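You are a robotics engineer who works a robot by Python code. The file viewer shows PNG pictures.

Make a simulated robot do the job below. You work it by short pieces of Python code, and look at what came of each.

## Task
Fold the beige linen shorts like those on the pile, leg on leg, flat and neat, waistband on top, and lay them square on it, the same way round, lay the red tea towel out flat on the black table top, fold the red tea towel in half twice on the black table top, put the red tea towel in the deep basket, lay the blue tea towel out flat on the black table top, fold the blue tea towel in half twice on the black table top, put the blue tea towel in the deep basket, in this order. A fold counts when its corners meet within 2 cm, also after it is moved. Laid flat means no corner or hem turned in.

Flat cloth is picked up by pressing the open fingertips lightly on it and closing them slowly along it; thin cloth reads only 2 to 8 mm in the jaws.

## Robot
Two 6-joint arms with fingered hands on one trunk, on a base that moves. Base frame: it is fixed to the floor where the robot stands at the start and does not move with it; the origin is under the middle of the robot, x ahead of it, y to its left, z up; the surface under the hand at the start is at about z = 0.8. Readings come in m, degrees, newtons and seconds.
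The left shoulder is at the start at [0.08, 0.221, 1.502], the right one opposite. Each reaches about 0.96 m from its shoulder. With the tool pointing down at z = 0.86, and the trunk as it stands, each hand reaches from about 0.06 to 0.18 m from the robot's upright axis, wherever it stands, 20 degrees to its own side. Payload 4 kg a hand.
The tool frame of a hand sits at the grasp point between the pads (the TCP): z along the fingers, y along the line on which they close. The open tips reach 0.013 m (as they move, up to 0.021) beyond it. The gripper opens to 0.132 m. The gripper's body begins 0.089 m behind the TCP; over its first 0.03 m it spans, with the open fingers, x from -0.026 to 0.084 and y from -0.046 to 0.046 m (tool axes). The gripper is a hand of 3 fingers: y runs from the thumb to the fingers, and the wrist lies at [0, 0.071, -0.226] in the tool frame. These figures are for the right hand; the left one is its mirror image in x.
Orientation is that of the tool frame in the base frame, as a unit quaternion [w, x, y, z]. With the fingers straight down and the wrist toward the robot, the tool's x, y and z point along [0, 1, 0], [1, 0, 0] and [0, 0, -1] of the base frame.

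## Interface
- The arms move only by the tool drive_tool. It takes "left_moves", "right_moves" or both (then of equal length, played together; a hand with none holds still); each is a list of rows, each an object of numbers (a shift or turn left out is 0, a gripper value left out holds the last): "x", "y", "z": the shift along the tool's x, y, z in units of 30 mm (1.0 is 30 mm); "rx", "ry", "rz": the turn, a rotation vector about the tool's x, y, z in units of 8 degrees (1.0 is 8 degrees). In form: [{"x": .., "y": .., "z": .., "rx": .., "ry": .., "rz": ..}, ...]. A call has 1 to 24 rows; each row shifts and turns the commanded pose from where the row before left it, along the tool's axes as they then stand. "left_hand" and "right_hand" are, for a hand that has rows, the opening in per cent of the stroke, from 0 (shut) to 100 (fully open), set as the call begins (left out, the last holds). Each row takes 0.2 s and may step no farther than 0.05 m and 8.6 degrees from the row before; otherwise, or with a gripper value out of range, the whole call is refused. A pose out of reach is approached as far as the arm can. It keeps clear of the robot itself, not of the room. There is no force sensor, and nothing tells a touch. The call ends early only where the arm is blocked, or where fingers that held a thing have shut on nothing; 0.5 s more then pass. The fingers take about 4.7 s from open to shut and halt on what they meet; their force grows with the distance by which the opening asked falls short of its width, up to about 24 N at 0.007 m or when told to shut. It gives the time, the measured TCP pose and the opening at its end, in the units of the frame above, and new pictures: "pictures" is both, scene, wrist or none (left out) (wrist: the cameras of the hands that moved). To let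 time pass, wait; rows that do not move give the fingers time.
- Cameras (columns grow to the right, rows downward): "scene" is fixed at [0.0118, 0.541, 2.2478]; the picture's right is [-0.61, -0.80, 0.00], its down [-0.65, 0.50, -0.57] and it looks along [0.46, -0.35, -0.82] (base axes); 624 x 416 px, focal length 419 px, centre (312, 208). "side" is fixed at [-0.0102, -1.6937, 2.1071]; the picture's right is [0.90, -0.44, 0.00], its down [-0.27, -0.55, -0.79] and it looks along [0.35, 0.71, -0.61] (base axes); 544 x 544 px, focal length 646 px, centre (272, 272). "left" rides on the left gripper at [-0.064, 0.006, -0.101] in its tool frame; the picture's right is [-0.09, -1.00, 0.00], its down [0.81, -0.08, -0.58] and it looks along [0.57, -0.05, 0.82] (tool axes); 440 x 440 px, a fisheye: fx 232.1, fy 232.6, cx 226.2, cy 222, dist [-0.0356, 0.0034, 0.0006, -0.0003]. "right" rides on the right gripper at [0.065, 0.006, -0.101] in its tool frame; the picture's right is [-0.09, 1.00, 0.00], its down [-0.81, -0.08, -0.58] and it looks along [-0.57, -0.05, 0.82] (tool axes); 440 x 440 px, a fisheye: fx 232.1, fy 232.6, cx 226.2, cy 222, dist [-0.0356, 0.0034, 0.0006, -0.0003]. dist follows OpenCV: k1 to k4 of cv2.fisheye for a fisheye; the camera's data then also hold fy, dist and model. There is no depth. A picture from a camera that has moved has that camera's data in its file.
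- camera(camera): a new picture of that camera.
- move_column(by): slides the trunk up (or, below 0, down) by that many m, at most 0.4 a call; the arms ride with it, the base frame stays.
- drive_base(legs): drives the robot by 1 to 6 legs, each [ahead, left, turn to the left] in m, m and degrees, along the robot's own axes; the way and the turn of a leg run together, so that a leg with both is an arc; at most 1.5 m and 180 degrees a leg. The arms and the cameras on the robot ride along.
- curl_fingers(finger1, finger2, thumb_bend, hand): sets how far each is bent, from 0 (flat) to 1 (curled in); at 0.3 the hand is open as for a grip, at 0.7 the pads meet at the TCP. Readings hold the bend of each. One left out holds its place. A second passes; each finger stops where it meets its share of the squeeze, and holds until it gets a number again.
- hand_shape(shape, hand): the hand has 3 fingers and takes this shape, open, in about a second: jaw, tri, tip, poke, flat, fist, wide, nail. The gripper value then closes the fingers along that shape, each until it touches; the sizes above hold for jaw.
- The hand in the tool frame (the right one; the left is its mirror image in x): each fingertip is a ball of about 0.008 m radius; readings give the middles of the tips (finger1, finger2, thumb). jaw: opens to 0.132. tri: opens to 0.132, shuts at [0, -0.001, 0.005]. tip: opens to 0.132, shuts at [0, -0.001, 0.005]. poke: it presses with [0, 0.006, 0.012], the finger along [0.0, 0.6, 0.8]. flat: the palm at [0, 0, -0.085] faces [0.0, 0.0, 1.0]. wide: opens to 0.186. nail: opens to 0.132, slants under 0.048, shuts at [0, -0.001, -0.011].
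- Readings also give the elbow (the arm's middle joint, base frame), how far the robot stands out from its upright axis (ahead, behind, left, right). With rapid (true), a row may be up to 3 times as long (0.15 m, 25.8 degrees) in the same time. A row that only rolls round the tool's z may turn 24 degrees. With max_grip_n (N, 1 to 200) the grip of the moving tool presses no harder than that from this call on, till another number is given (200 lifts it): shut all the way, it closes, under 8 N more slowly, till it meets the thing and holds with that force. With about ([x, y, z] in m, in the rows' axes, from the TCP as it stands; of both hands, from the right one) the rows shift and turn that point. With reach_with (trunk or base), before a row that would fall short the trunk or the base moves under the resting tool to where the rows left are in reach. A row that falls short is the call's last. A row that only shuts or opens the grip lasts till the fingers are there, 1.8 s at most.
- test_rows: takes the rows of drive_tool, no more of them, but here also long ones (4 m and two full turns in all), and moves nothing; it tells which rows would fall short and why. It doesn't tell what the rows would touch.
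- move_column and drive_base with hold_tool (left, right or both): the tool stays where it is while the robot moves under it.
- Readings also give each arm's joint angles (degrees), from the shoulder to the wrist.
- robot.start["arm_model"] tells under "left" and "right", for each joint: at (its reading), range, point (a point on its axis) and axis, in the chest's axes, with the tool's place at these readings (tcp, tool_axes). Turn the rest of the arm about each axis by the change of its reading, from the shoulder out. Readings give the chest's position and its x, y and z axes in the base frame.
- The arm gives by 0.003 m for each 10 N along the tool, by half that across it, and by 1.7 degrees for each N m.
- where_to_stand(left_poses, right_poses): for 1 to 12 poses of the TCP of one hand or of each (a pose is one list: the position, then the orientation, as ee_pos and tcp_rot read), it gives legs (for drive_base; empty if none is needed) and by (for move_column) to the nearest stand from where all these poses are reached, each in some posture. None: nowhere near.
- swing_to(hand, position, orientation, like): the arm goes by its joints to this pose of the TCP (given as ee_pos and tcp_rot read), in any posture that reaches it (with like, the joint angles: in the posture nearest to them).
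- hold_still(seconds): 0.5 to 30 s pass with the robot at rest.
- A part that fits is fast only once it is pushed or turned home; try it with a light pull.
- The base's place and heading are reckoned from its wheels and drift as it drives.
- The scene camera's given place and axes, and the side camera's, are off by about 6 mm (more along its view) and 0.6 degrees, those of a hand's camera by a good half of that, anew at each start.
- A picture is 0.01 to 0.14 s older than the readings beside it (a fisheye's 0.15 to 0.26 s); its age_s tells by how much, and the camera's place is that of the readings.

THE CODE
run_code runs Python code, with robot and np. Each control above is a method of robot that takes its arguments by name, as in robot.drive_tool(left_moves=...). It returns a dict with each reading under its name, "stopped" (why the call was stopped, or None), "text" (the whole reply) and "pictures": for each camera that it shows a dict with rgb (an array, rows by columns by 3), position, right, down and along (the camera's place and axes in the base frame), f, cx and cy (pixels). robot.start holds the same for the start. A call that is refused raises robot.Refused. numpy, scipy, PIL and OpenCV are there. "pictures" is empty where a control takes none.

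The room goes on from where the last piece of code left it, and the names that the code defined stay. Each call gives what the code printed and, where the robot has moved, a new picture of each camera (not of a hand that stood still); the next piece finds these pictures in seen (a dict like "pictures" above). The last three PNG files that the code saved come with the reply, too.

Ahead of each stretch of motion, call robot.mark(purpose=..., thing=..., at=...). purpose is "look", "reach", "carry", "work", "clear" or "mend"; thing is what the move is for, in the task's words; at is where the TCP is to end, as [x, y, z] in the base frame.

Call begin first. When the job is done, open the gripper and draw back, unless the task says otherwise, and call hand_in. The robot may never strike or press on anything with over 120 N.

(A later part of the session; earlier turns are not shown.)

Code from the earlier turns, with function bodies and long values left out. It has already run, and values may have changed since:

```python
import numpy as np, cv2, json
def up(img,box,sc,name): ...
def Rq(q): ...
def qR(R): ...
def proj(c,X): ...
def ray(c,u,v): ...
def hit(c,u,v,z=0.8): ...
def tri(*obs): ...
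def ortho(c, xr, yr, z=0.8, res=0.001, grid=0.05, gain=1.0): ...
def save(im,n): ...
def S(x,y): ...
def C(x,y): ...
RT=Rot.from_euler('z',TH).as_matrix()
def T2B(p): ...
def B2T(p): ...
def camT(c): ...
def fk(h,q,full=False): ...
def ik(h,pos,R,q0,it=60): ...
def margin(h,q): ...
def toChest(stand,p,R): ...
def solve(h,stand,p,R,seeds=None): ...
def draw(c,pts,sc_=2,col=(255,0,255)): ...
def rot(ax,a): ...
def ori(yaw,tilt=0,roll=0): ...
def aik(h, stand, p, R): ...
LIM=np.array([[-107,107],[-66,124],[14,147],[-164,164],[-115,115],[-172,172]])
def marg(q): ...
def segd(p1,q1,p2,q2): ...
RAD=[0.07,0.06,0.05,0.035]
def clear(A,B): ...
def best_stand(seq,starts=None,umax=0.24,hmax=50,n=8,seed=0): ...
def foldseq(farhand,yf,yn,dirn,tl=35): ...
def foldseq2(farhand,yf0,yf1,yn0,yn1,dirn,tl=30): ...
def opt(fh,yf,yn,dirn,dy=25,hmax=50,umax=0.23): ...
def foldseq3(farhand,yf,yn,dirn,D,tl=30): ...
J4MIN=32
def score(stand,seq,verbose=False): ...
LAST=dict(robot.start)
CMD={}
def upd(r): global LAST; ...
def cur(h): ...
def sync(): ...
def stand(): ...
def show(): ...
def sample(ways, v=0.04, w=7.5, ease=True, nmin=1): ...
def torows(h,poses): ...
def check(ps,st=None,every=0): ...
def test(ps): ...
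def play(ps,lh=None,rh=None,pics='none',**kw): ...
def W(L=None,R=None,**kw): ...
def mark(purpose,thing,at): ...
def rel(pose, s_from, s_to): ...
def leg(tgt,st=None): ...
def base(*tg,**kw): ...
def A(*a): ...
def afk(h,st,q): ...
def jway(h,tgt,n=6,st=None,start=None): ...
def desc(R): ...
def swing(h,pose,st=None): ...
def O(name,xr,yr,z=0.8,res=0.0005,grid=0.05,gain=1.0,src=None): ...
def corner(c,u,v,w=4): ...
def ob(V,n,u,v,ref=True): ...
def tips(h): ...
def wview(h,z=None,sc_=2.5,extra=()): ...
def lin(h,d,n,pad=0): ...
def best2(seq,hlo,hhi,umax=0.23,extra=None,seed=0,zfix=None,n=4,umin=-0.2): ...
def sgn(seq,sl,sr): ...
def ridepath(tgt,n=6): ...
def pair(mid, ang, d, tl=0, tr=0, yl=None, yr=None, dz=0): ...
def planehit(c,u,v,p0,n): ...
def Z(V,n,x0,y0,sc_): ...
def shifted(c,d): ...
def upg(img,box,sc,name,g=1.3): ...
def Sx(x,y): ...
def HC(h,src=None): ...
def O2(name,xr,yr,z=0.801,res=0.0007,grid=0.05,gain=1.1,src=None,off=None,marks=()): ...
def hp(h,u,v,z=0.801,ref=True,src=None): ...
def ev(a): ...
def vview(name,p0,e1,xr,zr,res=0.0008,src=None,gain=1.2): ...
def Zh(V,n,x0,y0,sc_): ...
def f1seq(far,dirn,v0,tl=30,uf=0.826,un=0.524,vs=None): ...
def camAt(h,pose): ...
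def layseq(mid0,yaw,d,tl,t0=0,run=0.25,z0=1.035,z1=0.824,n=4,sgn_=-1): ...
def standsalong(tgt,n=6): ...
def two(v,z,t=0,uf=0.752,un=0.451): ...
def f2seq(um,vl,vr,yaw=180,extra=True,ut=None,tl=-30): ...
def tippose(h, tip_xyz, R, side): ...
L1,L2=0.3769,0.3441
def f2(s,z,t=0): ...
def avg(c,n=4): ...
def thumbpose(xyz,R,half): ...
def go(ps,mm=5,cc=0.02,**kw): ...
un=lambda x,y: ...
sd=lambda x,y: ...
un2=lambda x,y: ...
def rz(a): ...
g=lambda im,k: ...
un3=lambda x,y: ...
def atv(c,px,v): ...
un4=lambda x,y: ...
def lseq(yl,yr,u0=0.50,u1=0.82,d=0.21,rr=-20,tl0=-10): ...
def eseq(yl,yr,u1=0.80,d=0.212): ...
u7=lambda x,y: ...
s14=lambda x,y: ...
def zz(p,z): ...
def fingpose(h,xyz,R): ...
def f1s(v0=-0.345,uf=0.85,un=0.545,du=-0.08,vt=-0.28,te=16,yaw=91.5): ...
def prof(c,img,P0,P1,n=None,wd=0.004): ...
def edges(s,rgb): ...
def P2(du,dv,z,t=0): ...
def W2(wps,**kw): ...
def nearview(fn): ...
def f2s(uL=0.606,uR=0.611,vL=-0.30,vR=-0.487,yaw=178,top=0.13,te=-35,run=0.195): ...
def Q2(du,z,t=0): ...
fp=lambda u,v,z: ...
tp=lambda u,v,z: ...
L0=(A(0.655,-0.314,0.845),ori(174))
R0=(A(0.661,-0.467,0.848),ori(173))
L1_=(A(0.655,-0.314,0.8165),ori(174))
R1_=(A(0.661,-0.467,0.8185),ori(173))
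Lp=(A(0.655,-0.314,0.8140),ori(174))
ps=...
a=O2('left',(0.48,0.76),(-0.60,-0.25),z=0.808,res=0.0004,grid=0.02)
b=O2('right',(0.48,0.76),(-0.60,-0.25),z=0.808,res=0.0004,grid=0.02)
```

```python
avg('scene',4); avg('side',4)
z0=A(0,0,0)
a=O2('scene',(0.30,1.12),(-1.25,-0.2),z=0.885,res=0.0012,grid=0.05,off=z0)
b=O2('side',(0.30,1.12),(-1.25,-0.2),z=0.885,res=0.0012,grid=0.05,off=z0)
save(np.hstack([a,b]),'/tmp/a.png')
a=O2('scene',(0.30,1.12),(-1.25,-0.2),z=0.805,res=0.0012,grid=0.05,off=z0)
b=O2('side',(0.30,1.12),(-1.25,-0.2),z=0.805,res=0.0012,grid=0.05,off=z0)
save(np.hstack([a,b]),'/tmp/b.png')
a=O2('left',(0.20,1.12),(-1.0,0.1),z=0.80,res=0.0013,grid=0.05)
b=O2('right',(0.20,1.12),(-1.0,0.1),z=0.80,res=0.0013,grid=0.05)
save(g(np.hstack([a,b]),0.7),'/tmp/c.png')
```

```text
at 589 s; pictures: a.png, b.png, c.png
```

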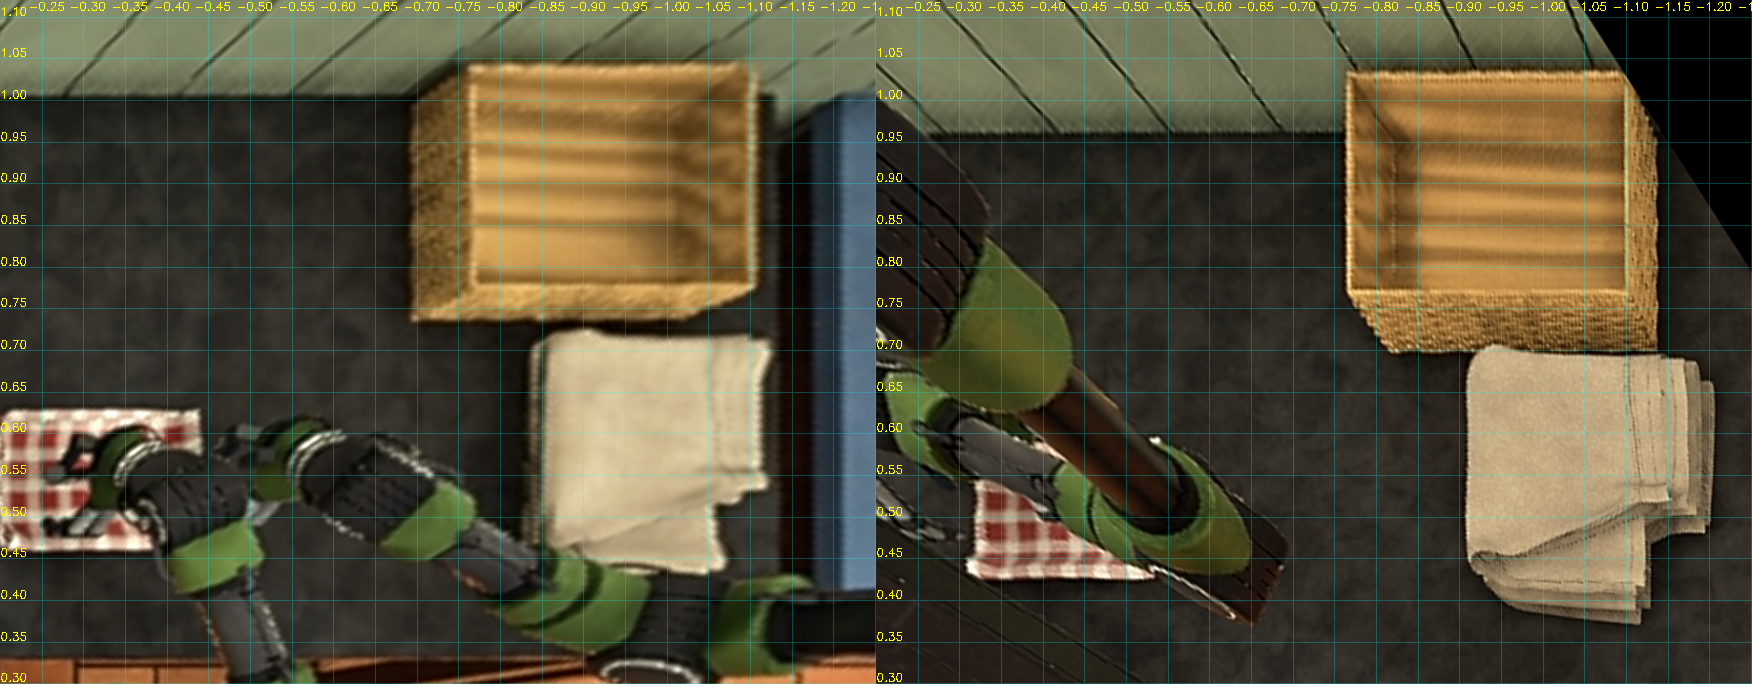

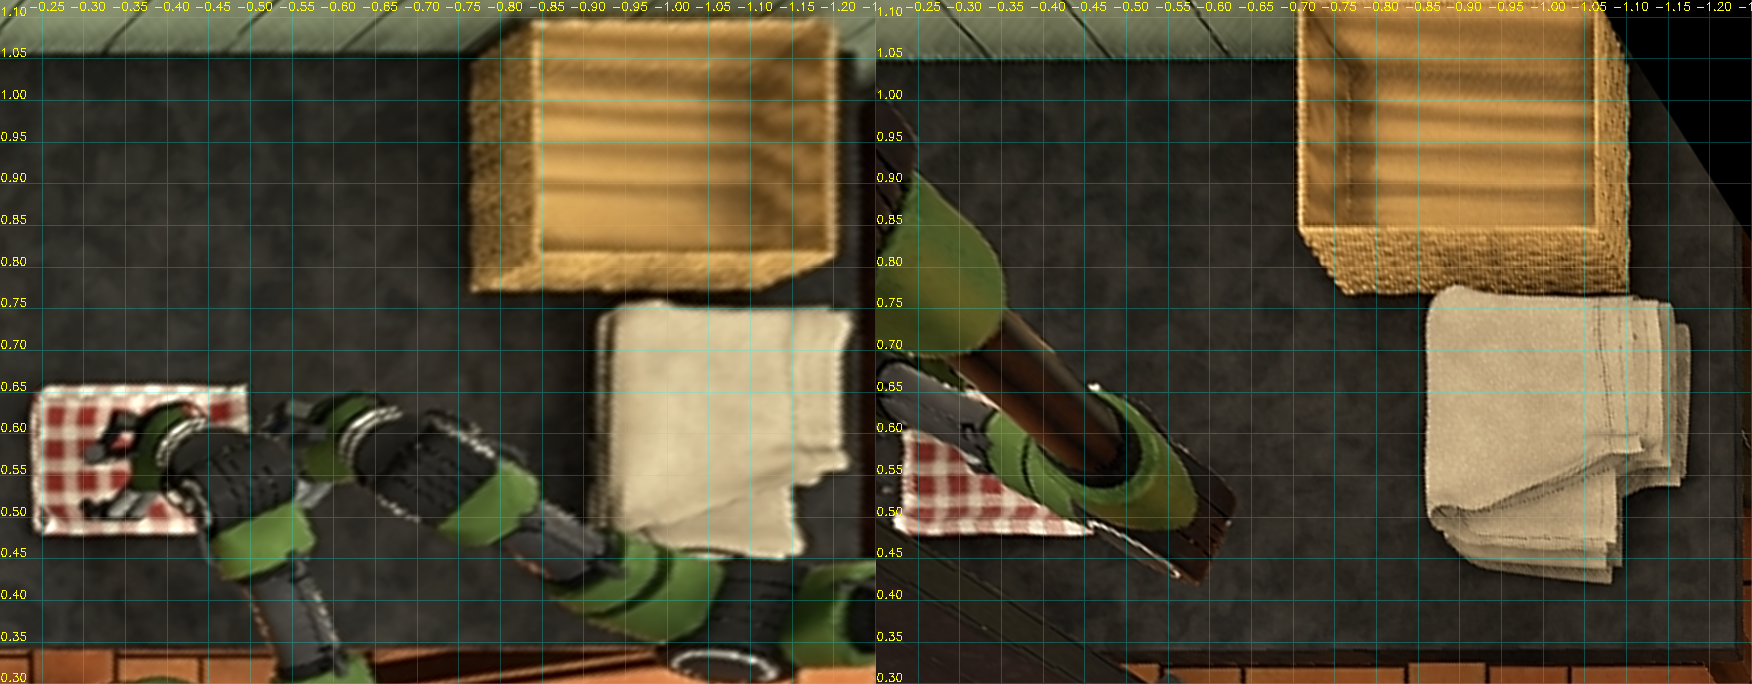

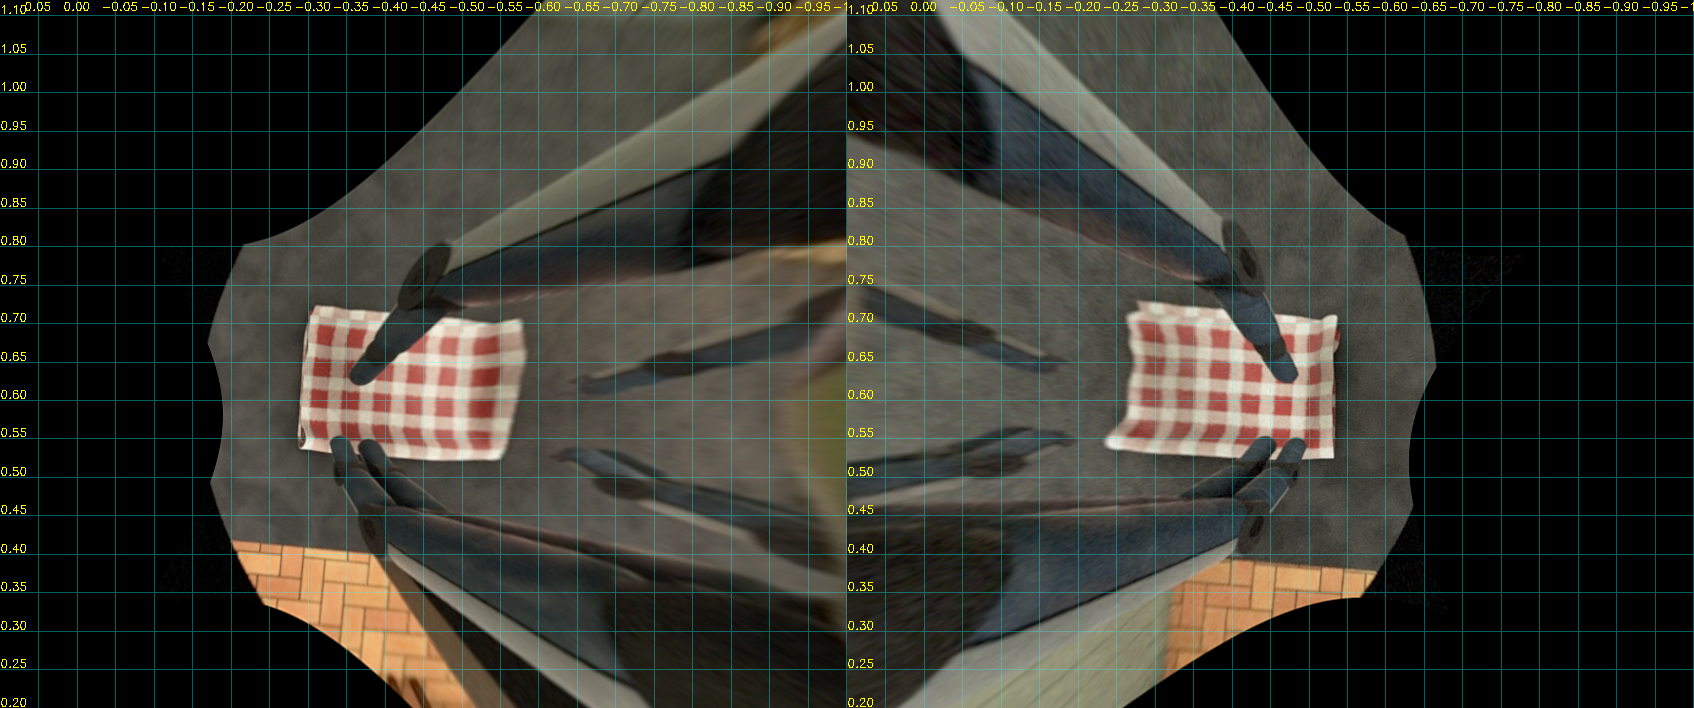

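```python
RT0=rot('z',12.6); TH=12.6; OFT=A(0,0,0)
def B2T(p): return RT.T@np.asarray(p,float)+OFT
def T2B(p): return RT@(np.asarray(p,float)-OFT)
def camT(c):
    d=dict(c)
    if c.get('model')=='fisheye':
        for k in('right','down','along'): d[k]=RT.T@np.asarray(c[k])
        d['position']=B2T(c['position'])
    else:
        for k in('position','right','down','along'): d[k]=RT0.T@np.asarray(c[k])
    return d
def stand():
    x,y,hd=LAST['robot x, y, heading']; p=B2T([x,y,0]); return (float(p[0]),float(p[1]),hd-TH,LAST['chest position'][2])
def reodo(ang,pfrom,pto):
    # turn the odometry frame by ang about pfrom, and move pfrom to pto
    global RT,TH,OFT
    Rz=rot('z',ang); t=A(pto[0],pto[1],0)-Rz@A(pfrom[0],pfrom[1],0)
    OFT=Rz@OFT+t; TH=TH-ang; RT=rot('z',TH)
    for h in('left','right'): CMD[h]=(Rz@CMD[h][0]+t,Rz@CMD[h][1])
OFFS={'scene':A(0,0,0),'side':A(0,0,0)}
reodo(5.4,(0.627,-0.297),(0.568,-0.237))
show()
a=O2('left',(0.30,0.72),(-0.60,-0.12),z=0.803,res=0.0008,grid=0.05)
b=O2('right',(0.30,0.72),(-0.60,-0.12),z=0.803,res=0.0008,grid=0.05)
c=O2('scene',(0.30,0.72),(-0.60,-0.12),z=0.803,res=0.0008,grid=0.05)
d=O2('side',(0.30,0.72),(-0.60,-0.12),z=0.803,res=0.0008,grid=0.05)
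save(g(np.vstack([np.hstack([a,b]),np.hstack([c,d])]),0.8),'/tmp/a.png')
```

```text
t 588.9 stand [0.104, -0.715, 38.5, 1.452]
left [0.5285, -0.2657, 0.8759] (-178.8, -0.2, 0.0) cmd-meas [0.0, -0.1, -0.9] w 0.0381 bend [0.58, 0.58, 0.59] q [-10.6, 15.6, 0.0, 80.9, 19.3, -60.8, 149.4]
right [0.5394, -0.4489, 0.8759] (-178.6, 0.1, -0.4) cmd-meas [-0.6, 0.2, -0.9] w 0.0387 bend [0.58, 0.58, 0.58] q [-28.6, 5.8, 0.0, 93.7, -36.1, -81.9, -114.8]
at 589 s; pictures: a.png
```

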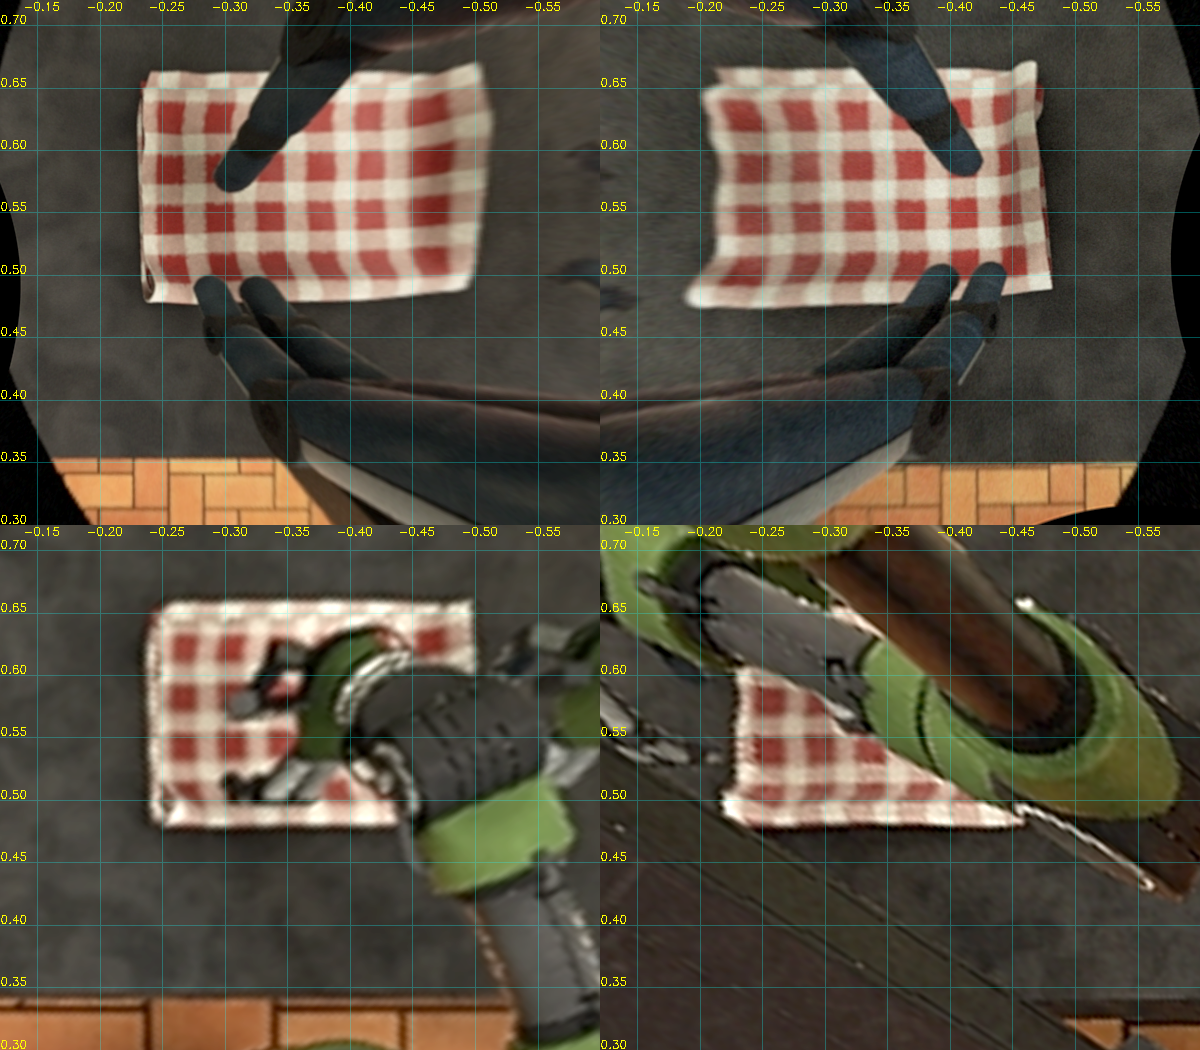

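```python
print([ (k,LAST[k]) for k in LAST if 'stand' in k or 'out' in k]); print(LIM,L1,L2,RAD,J4MIN)
def bks(yaw=180,vL=-0.843,vR=-1.023):
    P_=lambda u,z,t:((A(u,vL,z),ori(yaw,t)),(A(u,vR,z),ori(yaw,t)))
    return [P_(0.97,1.07,-15),P_(1.0,0.965,-20),P_(0.94,0.905,-16),P_(0.86,0.824,-6),P_(0.87,0.93,-6)]
for yaw in (180,172,165):
    seq=bks(yaw)
    for vmin in(-0.9,-1.0,-1.1):
        ex=lambda st,vmin=vmin,e=sgn(seq,1,-1): e(st)+max(0,vmin-st[1])*500
        print(yaw,vmin,best2(seq,-30,60,umax=0.2,extra=ex,n=2))
a=O2('side',(-0.2,0.8),(-1.7,-0.6),z=0.0,res=0.002,grid=0.1)
b=O2('side',(-0.2,0.8),(-1.7,-0.6),z=0.78,res=0.002,grid=0.1)
c=O2('scene',(-0.2,0.8),(-1.7,-0.6),z=0.0,res=0.002,grid=0.1)
save(g(np.hstack([a,b,c]),0.7),'/tmp/a.png')
```

```text
[('stands out', [0.67, 0.29, 0.3, 0.32]), ("left joints allow a turn about the tool's z of", [130.0, -10.0]), ("right joints allow a turn about the tool's z of", [50.0, -50.0]), ('left hand out of reach, approached as far as the arm can', 'row 5 (row 5: the arm is stretched; short by 0.007 m and 0.0 degrees)')]
[[-107  107]
 [ -66  124]
 [  14  147]
 [-164  164]
 [-115  115]
 [-172  172]] 0.3769 0.3441 [0.07, 0.06, 0.05, 0.035] 32
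180 -0.9 ((0.22, -0.993, -30.0, 1.279), -64.5)
180 -1.0 ((0.215, -1.0, -27.9, 1.288), -15.5)
180 -1.1 ((0.2, -1.1, -7.8, 1.376), -3.7)
172 -0.9 ((0.2, -0.952, -19.9, 1.376), -33.8)
172 -1.0 ((0.2, -1.0, -16.2, 1.364), -3.3)
172 -1.1 ((0.198, -1.1, 9.9, 1.483), 6.9)
165 -0.9 ((0.196, -0.9, -27.4, 1.239), -5.3)
165 -1.0 ((0.2, -1.0, 5.4, 1.514), 6.0)
165 -1.1 ((0.2, -1.1, 13.1, 1.425), 14.0)
at 589 s; pictures: a.png
```

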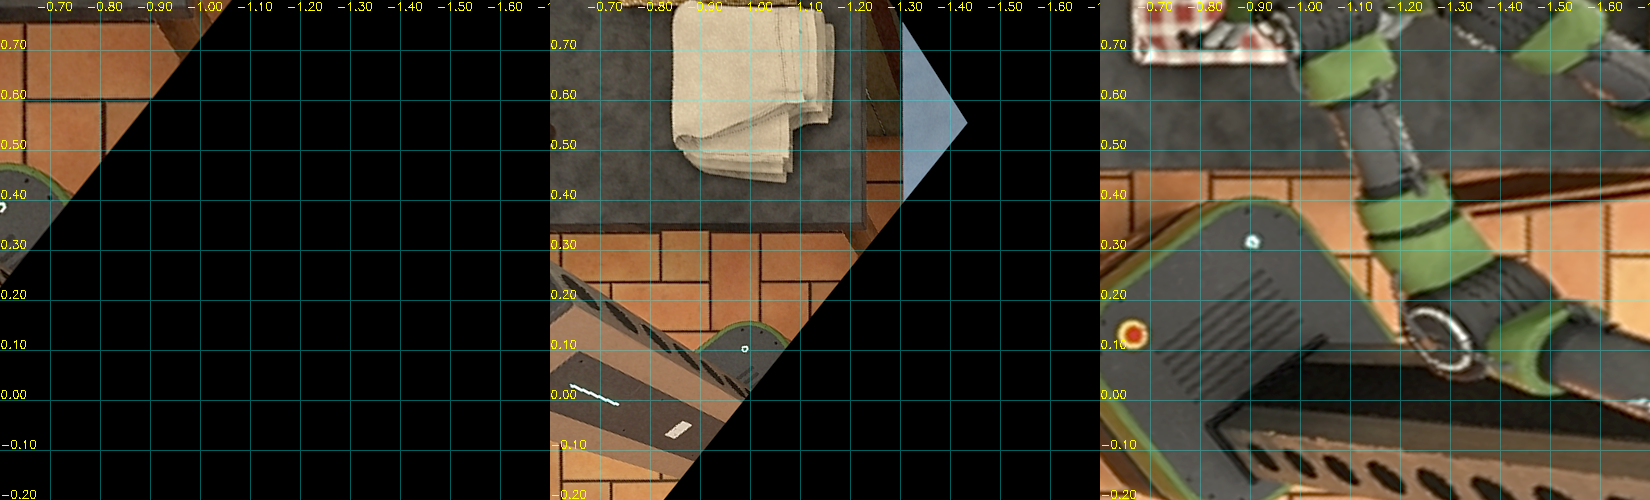

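```python
def oriL(yaw,lean): return rot('y',-lean)@ori(yaw)
def bks(yL,yR,vL=-0.843,vR=-1.023,dz=0):
    P_=lambda u,z,t:((A(u,vL,z+dz),oriL(yL,t)),(A(u,vR,z+dz),oriL(yR,t)))
    return [P_(0.96,1.07,22),P_(0.995,0.965,27),P_(0.94,0.905,20),P_(0.865,0.824,5),P_(0.875,0.93,5)]
for yL,yR in((150,170),(145,165),(140,160),(135,160),(130,155)):
    seq=bks(yL,yR)
    ex=lambda st,e=sgn(seq,1,-1): e(st)+max(0,-0.84-st[1])*500
    b=best2(seq,-30,40,umax=0.23,extra=ex,n=2); print(yL,yR,b); score(b[0],seq,True)
a=O2('scene',(-0.35,0.55),(-1.3,-0.3),z=0.27,res=0.0015,grid=0.1,marks=[stand()[:2]])
save(g(a,0.7),'/tmp/a.png')
up(g(seen['side']['rgb'],0.7),(330,440,544,544),5,'/tmp/b.png')
```

```text
150 170 ((0.093, -0.84, -3.8, 1.332), 7.1)
{'left': [-12.0, 54.0, 60.0, 6.0, -55.0, 161.0], 'right': [-9.0, 54.0, 61.0, -13.0, -54.0, -162.0]} clr 0.077
{'left': [-12.0, 55.0, 39.0, 9.0, -30.0, 155.0], 'right': [-9.0, 54.0, 39.0, -22.0, -30.0, -151.0]} clr 0.077
{'left': [-13.0, 46.0, 49.0, 8.0, -38.0, 159.0], 'right': [-9.0, 45.0, 50.0, -18.0, -38.0, -156.0]} clr 0.077
{'left': [-13.0, 42.0, 48.0, 10.0, -47.0, 162.0], 'right': [-9.0, 41.0, 50.0, -13.0, -48.0, -159.0]} clr 0.077
{'left': [-13.0, 45.0, 61.0, 8.0, -62.0, 165.0], 'right': [-9.0, 44.0, 62.0, -11.0, -63.0, -163.0]} clr 0.077
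145 165 ((0.121, -0.84, -3.8, 1.382), 13.1)
{'left': [-13.0, 47.0, 66.0, 9.0, -55.0, 155.0], 'right': [-9.0, 46.0, 67.0, -18.0, -54.0, -155.0]} clr 0.076
{'left': [-12.0, 48.0, 45.0, 15.0, -30.0, 147.0], 'right': [-9.0, 47.0, 45.0, -30.0, -30.0, -140.0]} clr 0.076
{'left': [-13.0, 40.0, 51.0, 13.0, -36.0, 151.0], 'right': [-10.0, 40.0, 52.0, -25.0, -36.0, -145.0]} clr 0.076
{'left': [-13.0, 37.0, 48.0, 15.0, -43.0, 154.0], 'right': [-10.0, 36.0, 50.0, -19.0, -45.0, -150.0]} clr 0.076
{'left': [-13.0, 38.0, 64.0, 12.0, -60.0, 159.0], 'right': [-10.0, 37.0, 65.0, -16.0, -61.0, -156.0]} clr 0.076
140 160 ((0.161, -0.84, -4.5, 1.433), 18.8)
{'left': [-12.0, 38.0, 75.0, 12.0, -56.0, 150.0], 'right': [-11.0, 38.0, 74.0, -23.0, -55.0, -147.0]} clr 0.074
{'left': [-12.0, 39.0, 53.0, 19.0, -32.0, 139.0], 'right': [-11.0, 39.0, 51.0, -37.0, -32.0, -129.0]} clr 0.074
{'left': [-13.0, 33.0, 57.0, 18.0, -35.0, 143.0], 'right': [-11.0, 33.0, 55.0, -32.0, -36.0, -133.0]} clr 0.074
{'left': [-13.0, 30.0, 51.0, 20.0, -41.0, 147.0], 'right': [-11.0, 30.0, 51.0, -26.0, -43.0, -139.0]} clr 0.074
{'left': [-13.0, 30.0, 69.0, 15.0, -58.0, 153.0], 'right': [-11.0, 30.0, 69.0, -20.0, -59.0, -148.0]} clr 0.074
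135 160 ((0.198, -0.84, -4.9, 1.461), 24.0)
{'left': [-13.0, 31.0, 82.0, 15.0, -58.0, 145.0], 'right': [-12.0, 31.0, 81.0, -23.0, -55.0, -147.0]} clr 0.073
{'left': [-12.0, 31.0, 61.0, 22.0, -34.0, 133.0], 'right': [-12.0, 32.0, 59.0, -37.0, -32.0, -129.0]} clr 0.073
{'left': [-13.0, 26.0, 63.0, 22.0, -37.0, 136.0], 'right': [-12.0, 26.0, 61.0, -33.0, -36.0, -132.0]} clr 0.073
{'left': [-14.0, 24.0, 56.0, 23.0, -42.0, 140.0], 'right': [-12.0, 24.0, 56.0, -27.0, -42.0, -138.0]} clr 0.073
{'left': [-13.0, 24.0, 75.0, 18.0, -59.0, 148.0], 'right': [-12.0, 24.0, 74.0, -21.0, -59.0, -148.0]} clr 0.073
130 155 ((0.216, -0.84, -4.5, 1.457), 28.4)
{'left': [-13.0, 29.0, 86.0, 18.0, -62.0, 140.0], 'right': [-12.0, 28.0, 86.0, -26.0, -60.0, -142.0]} clr 0.071
{'left': [-12.0, 29.0, 67.0, 24.0, -39.0, 128.0], 'right': [-12.0, 29.0, 65.0, -38.0, -38.0, -125.0]} clr 0.071
{'left': [-13.0, 24.0, 68.0, 24.0, -41.0, 131.0], 'right': [-13.0, 23.0, 67.0, -36.0, -41.0, -127.0]} clr 0.071
{'left': [-14.0, 22.0, 61.0, 26.0, -46.0, 135.0], 'right': [-13.0, 21.0, 62.0, -29.0, -47.0, -133.0]} clr 0.071
{'left': [-14.0, 22.0, 78.0, 21.0, -62.0, 143.0], 'right': [-13.0, 21.0, 79.0, -24.0, -63.0, -142.0]} clr 0.071
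at 589 s; pictures: a.png, b.png
```

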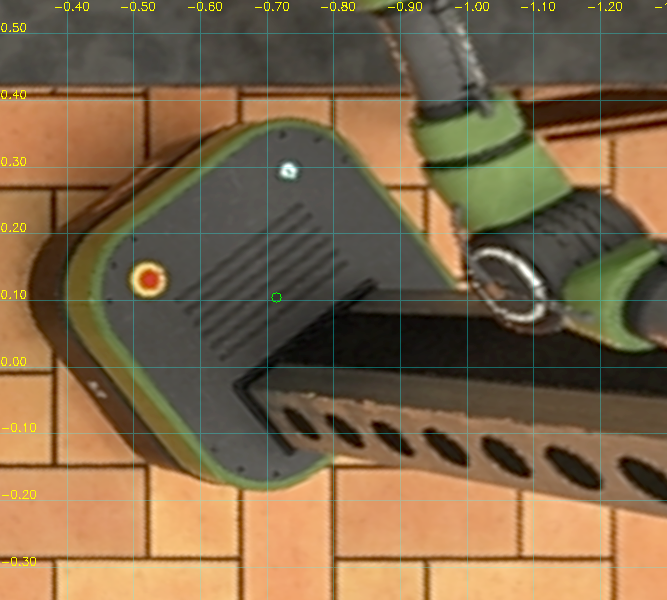

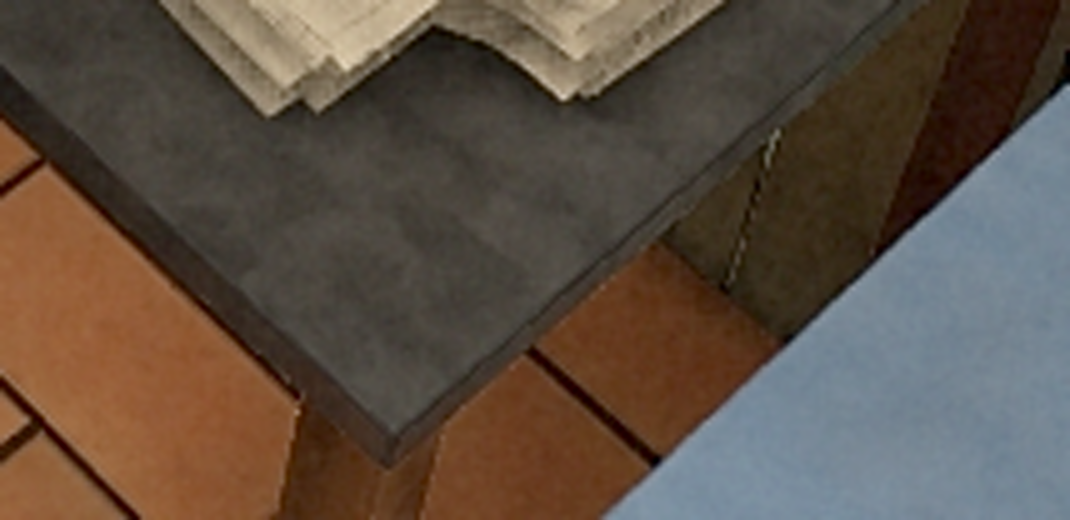

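```python
def legclr(st):
    d=9
    for p in[(0.36,-1.15),(0.42,-1.15),(0.36,-1.215),(0.42,-1.215)]:
        q=np.abs((rot('z',st[2]).T@A(p[0]-st[0],p[1]-st[1],0))[:2])-np.array([0.135,0.135])
        d=min(d,np.linalg.norm(np.maximum(q,0))+min(q.max(),0)-0.10)
    return d
for yL,yR in((170,180),(160,180),(160,175),(155,175),(150,170),(150,165)):
    seq=bks(yL,yR)
    ex=lambda st,e=sgn(seq,1,-1): e(st)+max(0,0.05-legclr(st))*500+max(0,-1.05-st[1])*500
    b=best2(seq,-30,40,umax=0.23,extra=ex,n=3); print(yL,yR,b,round(legclr(b[0]),3)); score(b[0],seq[1:4],True)
```

```text
170 180 ((0.065, -1.041, 4.9, 1.228), 0.7) 0.05
{'left': [-6.0, 66.0, 33.0, 9.0, -33.0, 165.0], 'right': [-14.0, 66.0, 33.0, -30.0, -38.0, -148.0]} clr 0.072
{'left': [-6.0, 55.0, 50.0, 7.0, -45.0, 168.0], 'right': [-15.0, 55.0, 49.0, -24.0, -48.0, -153.0]} clr 0.072
{'left': [-6.0, 48.0, 54.0, 6.0, -58.0, 170.0], 'right': [-16.0, 49.0, 52.0, -17.0, -59.0, -156.0]} clr 0.072
160 180 ((0.067, -1.015, 3.5, 1.175), 8.3) 0.05
{'left': [-6.0, 67.0, 40.0, 15.0, -43.0, 154.0], 'right': [-14.0, 67.0, 40.0, -23.0, -44.0, -156.0]} clr 0.078
{'left': [-6.0, 56.0, 55.0, 13.0, -54.0, 158.0], 'right': [-15.0, 57.0, 55.0, -19.0, -54.0, -159.0]} clr 0.078
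{'left': [-6.0, 49.0, 61.0, 12.0, -67.0, 162.0], 'right': [-15.0, 50.0, 60.0, -14.0, -67.0, -161.0]} clr 0.078
160 175 ((0.068, -1.008, 3.5, 1.186), 8.0) 0.05
{'left': [-6.0, 66.0, 40.0, 15.0, -42.0, 155.0], 'right': [-14.0, 66.0, 40.0, -28.0, -45.0, -149.0]} clr 0.078
{'left': [-7.0, 56.0, 55.0, 12.0, -53.0, 158.0], 'right': [-15.0, 56.0, 54.0, -23.0, -55.0, -153.0]} clr 0.078
{'left': [-7.0, 49.0, 60.0, 11.0, -65.0, 162.0], 'right': [-15.0, 49.0, 59.0, -18.0, -67.0, -155.0]} clr 0.078
155 175 ((0.081, -0.963, 1.9, 1.265), 10.9) 0.051
{'left': [-8.0, 59.0, 43.0, 16.0, -38.0, 150.0], 'right': [-12.0, 57.0, 45.0, -26.0, -39.0, -150.0]} clr 0.078
{'left': [-8.0, 49.0, 54.0, 14.0, -47.0, 154.0], 'right': [-13.0, 48.0, 56.0, -22.0, -48.0, -154.0]} clr 0.078
{'left': [-9.0, 43.0, 56.0, 13.0, -57.0, 158.0], 'right': [-13.0, 43.0, 58.0, -16.0, -58.0, -156.0]} clr 0.078
150 170 ((0.113, -0.916, -0.4, 1.366), 14.0) 0.05
{'left': [-10.0, 48.0, 46.0, 19.0, -32.0, 145.0], 'right': [-12.0, 48.0, 46.0, -32.0, -33.0, -140.0]} clr 0.077
{'left': [-10.0, 41.0, 53.0, 16.0, -38.0, 149.0], 'right': [-12.0, 40.0, 54.0, -27.0, -39.0, -145.0]} clr 0.077
{'left': [-10.0, 37.0, 51.0, 16.0, -46.0, 153.0], 'right': [-13.0, 36.0, 52.0, -20.0, -48.0, -149.0]} clr 0.077
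150 165 ((0.112, -0.916, -0.2, 1.363), 13.9) 0.05
{'left': [-10.0, 49.0, 46.0, 19.0, -32.0, 145.0], 'right': [-12.0, 49.0, 46.0, -36.0, -35.0, -132.0]} clr 0.076
{'left': [-10.0, 41.0, 53.0, 16.0, -38.0, 149.0], 'right': [-13.0, 41.0, 53.0, -31.0, -41.0, -137.0]} clr 0.076
{'left': [-11.0, 37.0, 51.0, 16.0, -47.0, 153.0], 'right': [-13.0, 37.0, 52.0, -24.0, -50.0, -142.0]} clr 0.076
at 589 s; pictures: none, as the robot has not moved
```

```python
for yL,yR in((150,172),(147,170),(145,168)):
    seq=bks(yL,yR)
    ex=lambda st,e=sgn(seq,1,-1): e(st)+max(0,0.05-legclr(st))*500+max(0,-1.05-st[1])*500
    b=best2(seq,-30,40,umax=0.23,extra=ex,n=3,zfix=1.452); print(yL,yR,b,round(legclr(b[0]),3)); score(b[0],seq,True)
    pk=[((A(0.50,-0.262,0.814),ori(yL)),(A(0.507,-0.45,0.814),ori(yR))),((A(0.60,-0.262,1.0),ori(yL)),(A(0.607,-0.45,1.0),ori(yR)))]
    print(score(stand(),pk,True))
    rd=[(rel(seq[0][0],b[0],stand()),rel(seq[0][1],b[0],stand()))]
    print([ (p[0].round(3),desc(p[1])) for p in rd[0]])
```

```text
150 172 ((0.154, -0.882, -1.5, 1.452), 11.4) 0.049
{'left': [-13.0, 37.0, 72.0, 9.0, -50.0, 158.0], 'right': [-10.0, 36.0, 74.0, -17.0, -50.0, -158.0]} clr 0.077
{'left': [-12.0, 40.0, 47.0, 16.0, -24.0, 147.0], 'right': [-10.0, 39.0, 49.0, -32.0, -25.0, -141.0]} clr 0.077
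{'left': [-13.0, 34.0, 50.0, 14.0, -28.0, 151.0], 'right': [-11.0, 33.0, 53.0, -27.0, -29.0, -145.0]} clr 0.077
{'left': [-13.0, 33.0, 44.0, 16.0, -34.0, 154.0], 'right': [-11.0, 31.0, 47.0, -20.0, -36.0, -150.0]} clr 0.077
{'left': [-13.0, 31.0, 65.0, 11.0, -53.0, 161.0], 'right': [-11.0, 29.0, 67.0, -14.0, -54.0, -158.0]} clr 0.077
{'left': [-6.0, 17.0, 68.0, 37.0, -69.0, 108.0], 'right': [-33.0, 5.0, 83.0, -39.0, -82.0, -97.0]} clr 0.060
{'left': [-11.0, 32.0, 75.0, 33.0, -84.0, 126.0], 'right': [-21.0, 15.0, 102.0, -37.0, -98.0, -124.0]} clr 0.070
17.201212689622608
[(array([ 0.696, -0.167,  1.07 ]), (-168.2, -19.6, -10.2)), (array([ 0.812, -0.305,  1.07 ]), (-147.4, -21.8, -2.8))]
147 170 ((0.158, -0.878, -2.7, 1.452), 14.8) 0.05
{'left': [-11.0, 36.0, 74.0, 11.0, -52.0, 155.0], 'right': [-12.0, 36.0, 73.0, -19.0, -50.0, -156.0]} clr 0.077
{'left': [-11.0, 38.0, 50.0, 19.0, -26.0, 143.0], 'right': [-11.0, 39.0, 48.0, -35.0, -26.0, -137.0]} clr 0.077
{'left': [-12.0, 33.0, 53.0, 17.0, -30.0, 147.0], 'right': [-12.0, 33.0, 52.0, -30.0, -30.0, -141.0]} clr 0.077
{'left': [-12.0, 31.0, 47.0, 18.0, -36.0, 150.0], 'right': [-12.0, 31.0, 47.0, -22.0, -37.0, -147.0]} clr 0.077
{'left': [-12.0, 30.0, 67.0, 13.0, -54.0, 157.0], 'right': [-12.0, 29.0, 67.0, -16.0, -54.0, -156.0]} clr 0.077
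{'left': [-5.0, 18.0, 67.0, 38.0, -71.0, 105.0], 'right': [-33.0, 6.0, 83.0, -39.0, -84.0, -96.0]} clr 0.059
{'left': [-11.0, 33.0, 74.0, 34.0, -86.0, 123.0], 'right': [-21.0, 16.0, 101.0, -37.0, -99.0, -122.0]} clr 0.069
16.18365733742742
[(array([ 0.684, -0.16 ,  1.07 ]), (-169.9, -19.1, -11.1)), (array([ 0.803, -0.295,  1.07 ]), (-148.1, -21.7, -3.5))]
145 168 ((0.164, -0.875, -2.9, 1.452), 16.7) 0.05
{'left': [-11.0, 35.0, 75.0, 12.0, -53.0, 153.0], 'right': [-12.0, 35.0, 75.0, -20.0, -52.0, -154.0]} clr 0.076
{'left': [-11.0, 37.0, 52.0, 20.0, -28.0, 141.0], 'right': [-12.0, 38.0, 50.0, -36.0, -27.0, -135.0]} clr 0.076
{'left': [-12.0, 31.0, 55.0, 18.0, -31.0, 145.0], 'right': [-12.0, 32.0, 54.0, -31.0, -31.0, -139.0]} clr 0.076
{'left': [-12.0, 30.0, 49.0, 19.0, -38.0, 148.0], 'right': [-12.0, 30.0, 49.0, -23.0, -38.0, -145.0]} clr 0.076
{'left': [-12.0, 29.0, 69.0, 14.0, -55.0, 155.0], 'right': [-12.0, 29.0, 68.0, -17.0, -56.0, -154.0]} clr 0.076
{'left': [-5.0, 18.0, 66.0, 39.0, -72.0, 104.0], 'right': [-33.0, 6.0, 82.0, -40.0, -85.0, -94.0]} clr 0.058
{'left': [-11.0, 33.0, 73.0, 35.0, -87.0, 121.0], 'right': [-21.0, 16.0, 101.0, -38.0, -100.0, -121.0]} clr 0.068
15.15425634889867
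[(array([ 0.68 , -0.164,  1.07 ]), (-171.6, -18.7, -11.8)), (array([ 0.799, -0.299,  1.07 ]), (-149.7, -21.6, -4.2))]
at 589 s; pictures: none, as the robot has not moved
```

```python
GL=A(0.507,-0.268,0); GR=A(0.513,-0.448,0); yL,yR=151,174
mark('reach','red tea towel',zz(GR,0.815))
ps=W2([((zz(GL,0.838),ori(yL)),(zz(GR,0.838),ori(yR))),((zz(GL,0.8150),ori(yL)),(zz(GR,0.8152),ori(yR)))],v=0.012,w=6)
go(ps,lh=33,rh=33); show(); print(tips('left').round(4),tips('right').round(4))
def wr(k=0.8,box=(60,70,400,370),f='/tmp/b.png',n=3,sc=2.6):
    x0,y0,x1,y1=box
    im=np.hstack([g(avg('left',n)['rgb'],k)[y0:y1,x0:x1],g(avg('right',n)['rgb'],k)[y0:y1,x0:x1]])
    save(cv2.resize(im,None,fx=sc,fy=sc,interpolation=cv2.INTER_CUBIC),f)
wr()
```

```text
rows 9 margin (26.0, 'left', 0, [-10.0, 15.0, 80.0, 21.0, -61.0, 146.0]) clear (0.048, 0) jump 7 minj4 68
t 591.3 stand [0.104, -0.715, 38.5, 1.452]
left [0.5075, -0.2679, 0.8171] (151.5, 0.2, 0.0) cmd-meas [-0.5, -0.1, -2.1] w 0.0418 bend [0.58, 0.57, 0.57] q [-6.5, 17.8, 0.0, 68.0, 36.9, -68.0, 110.7]
right [0.5134, -0.4486, 0.8167] (174.1, -0.1, -0.1) cmd-meas [-0.4, 0.6, -1.5] w 0.0427 bend [0.57, 0.57, 0.57] q [-32.5, 6.2, 0.0, 83.2, -39.5, -80.9, -99.8]
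[[ 0.4891 -0.2439  0.8126]
 [ 0.4751 -0.2644  0.8116]
 [ 0.535  -0.2828  0.8121]] [[ 0.4829 -0.4578  0.8105]
 [ 0.4846 -0.4334  0.8115]
 [ 0.5438 -0.4518  0.8126]]
at 591 s; pictures: scene, right, left, side, b.png
```

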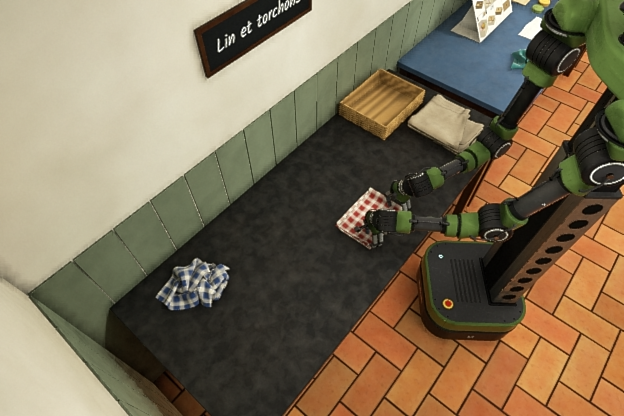

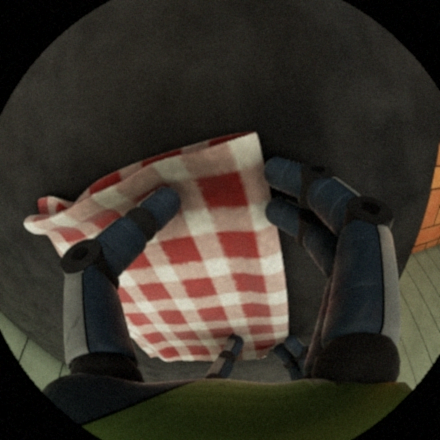

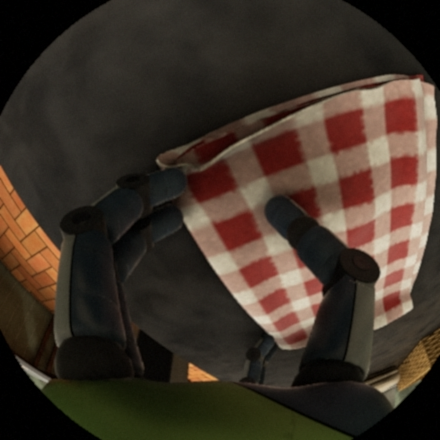

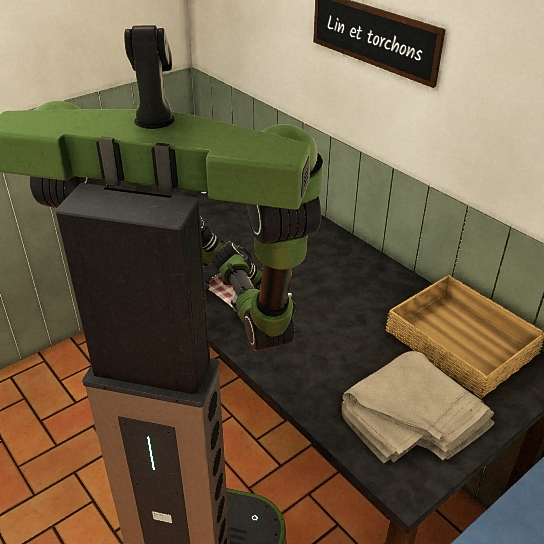

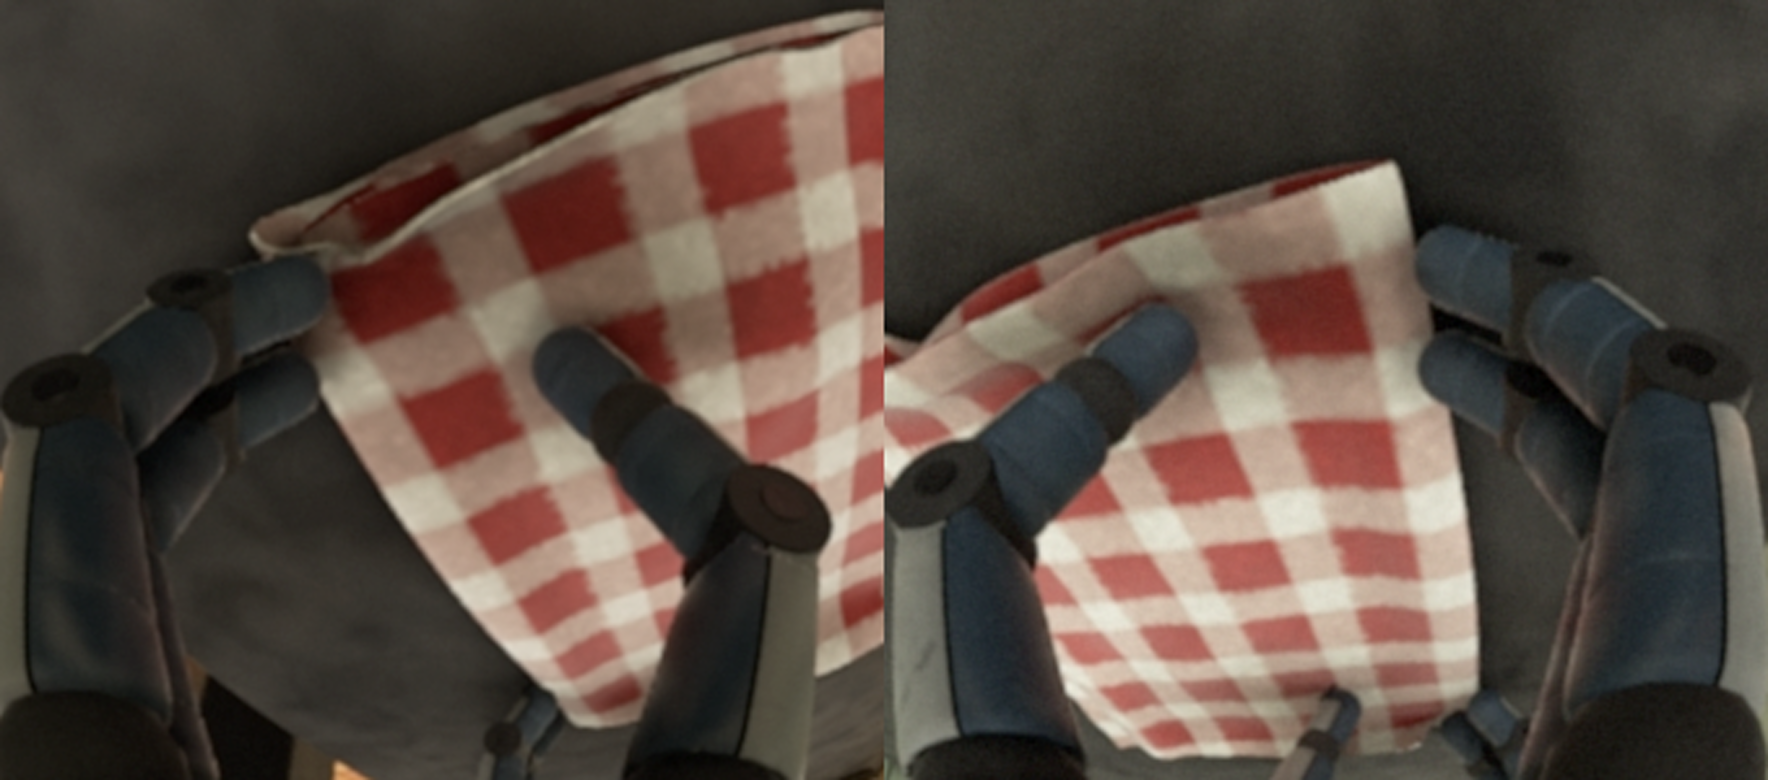

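```python
ps={'left':lin('left',(0,0,-0.0008),3,8),'right':lin('right',(0,0,-0.0015),3,8)}
go(ps,lh=0,rh=0,max_grip_n=18); show(); wr()
```

```text
rows 11 margin (34.3, 'right', 0, [-32.0, 6.0, 83.0, -39.0, -81.0, -99.0]) clear (0.056, 10) jump 0 minj4 68
t 595.9 stand [0.104, -0.715, 38.5, 1.452]
left [0.5073, -0.2678, 0.8162] (151.3, 0.1, 0.1) cmd-meas [-0.3, -0.2, -2.0] w 0.0014 bend [0.73, 0.73, 0.66] q [-6.5, 17.8, 0.0, 67.7, 37.1, -68.0, 110.6]
right [0.5129, -0.4469, 0.817] (174.3, 0.1, -0.2) cmd-meas [0.1, -1.1, -3.3] w 0.0046 bend [0.71, 0.7, 0.66] q [-32.4, 6.4, 0.0, 83.2, -39.2, -80.8, -99.9]
at 596 s; pictures: scene, right, left, side, b.png
```

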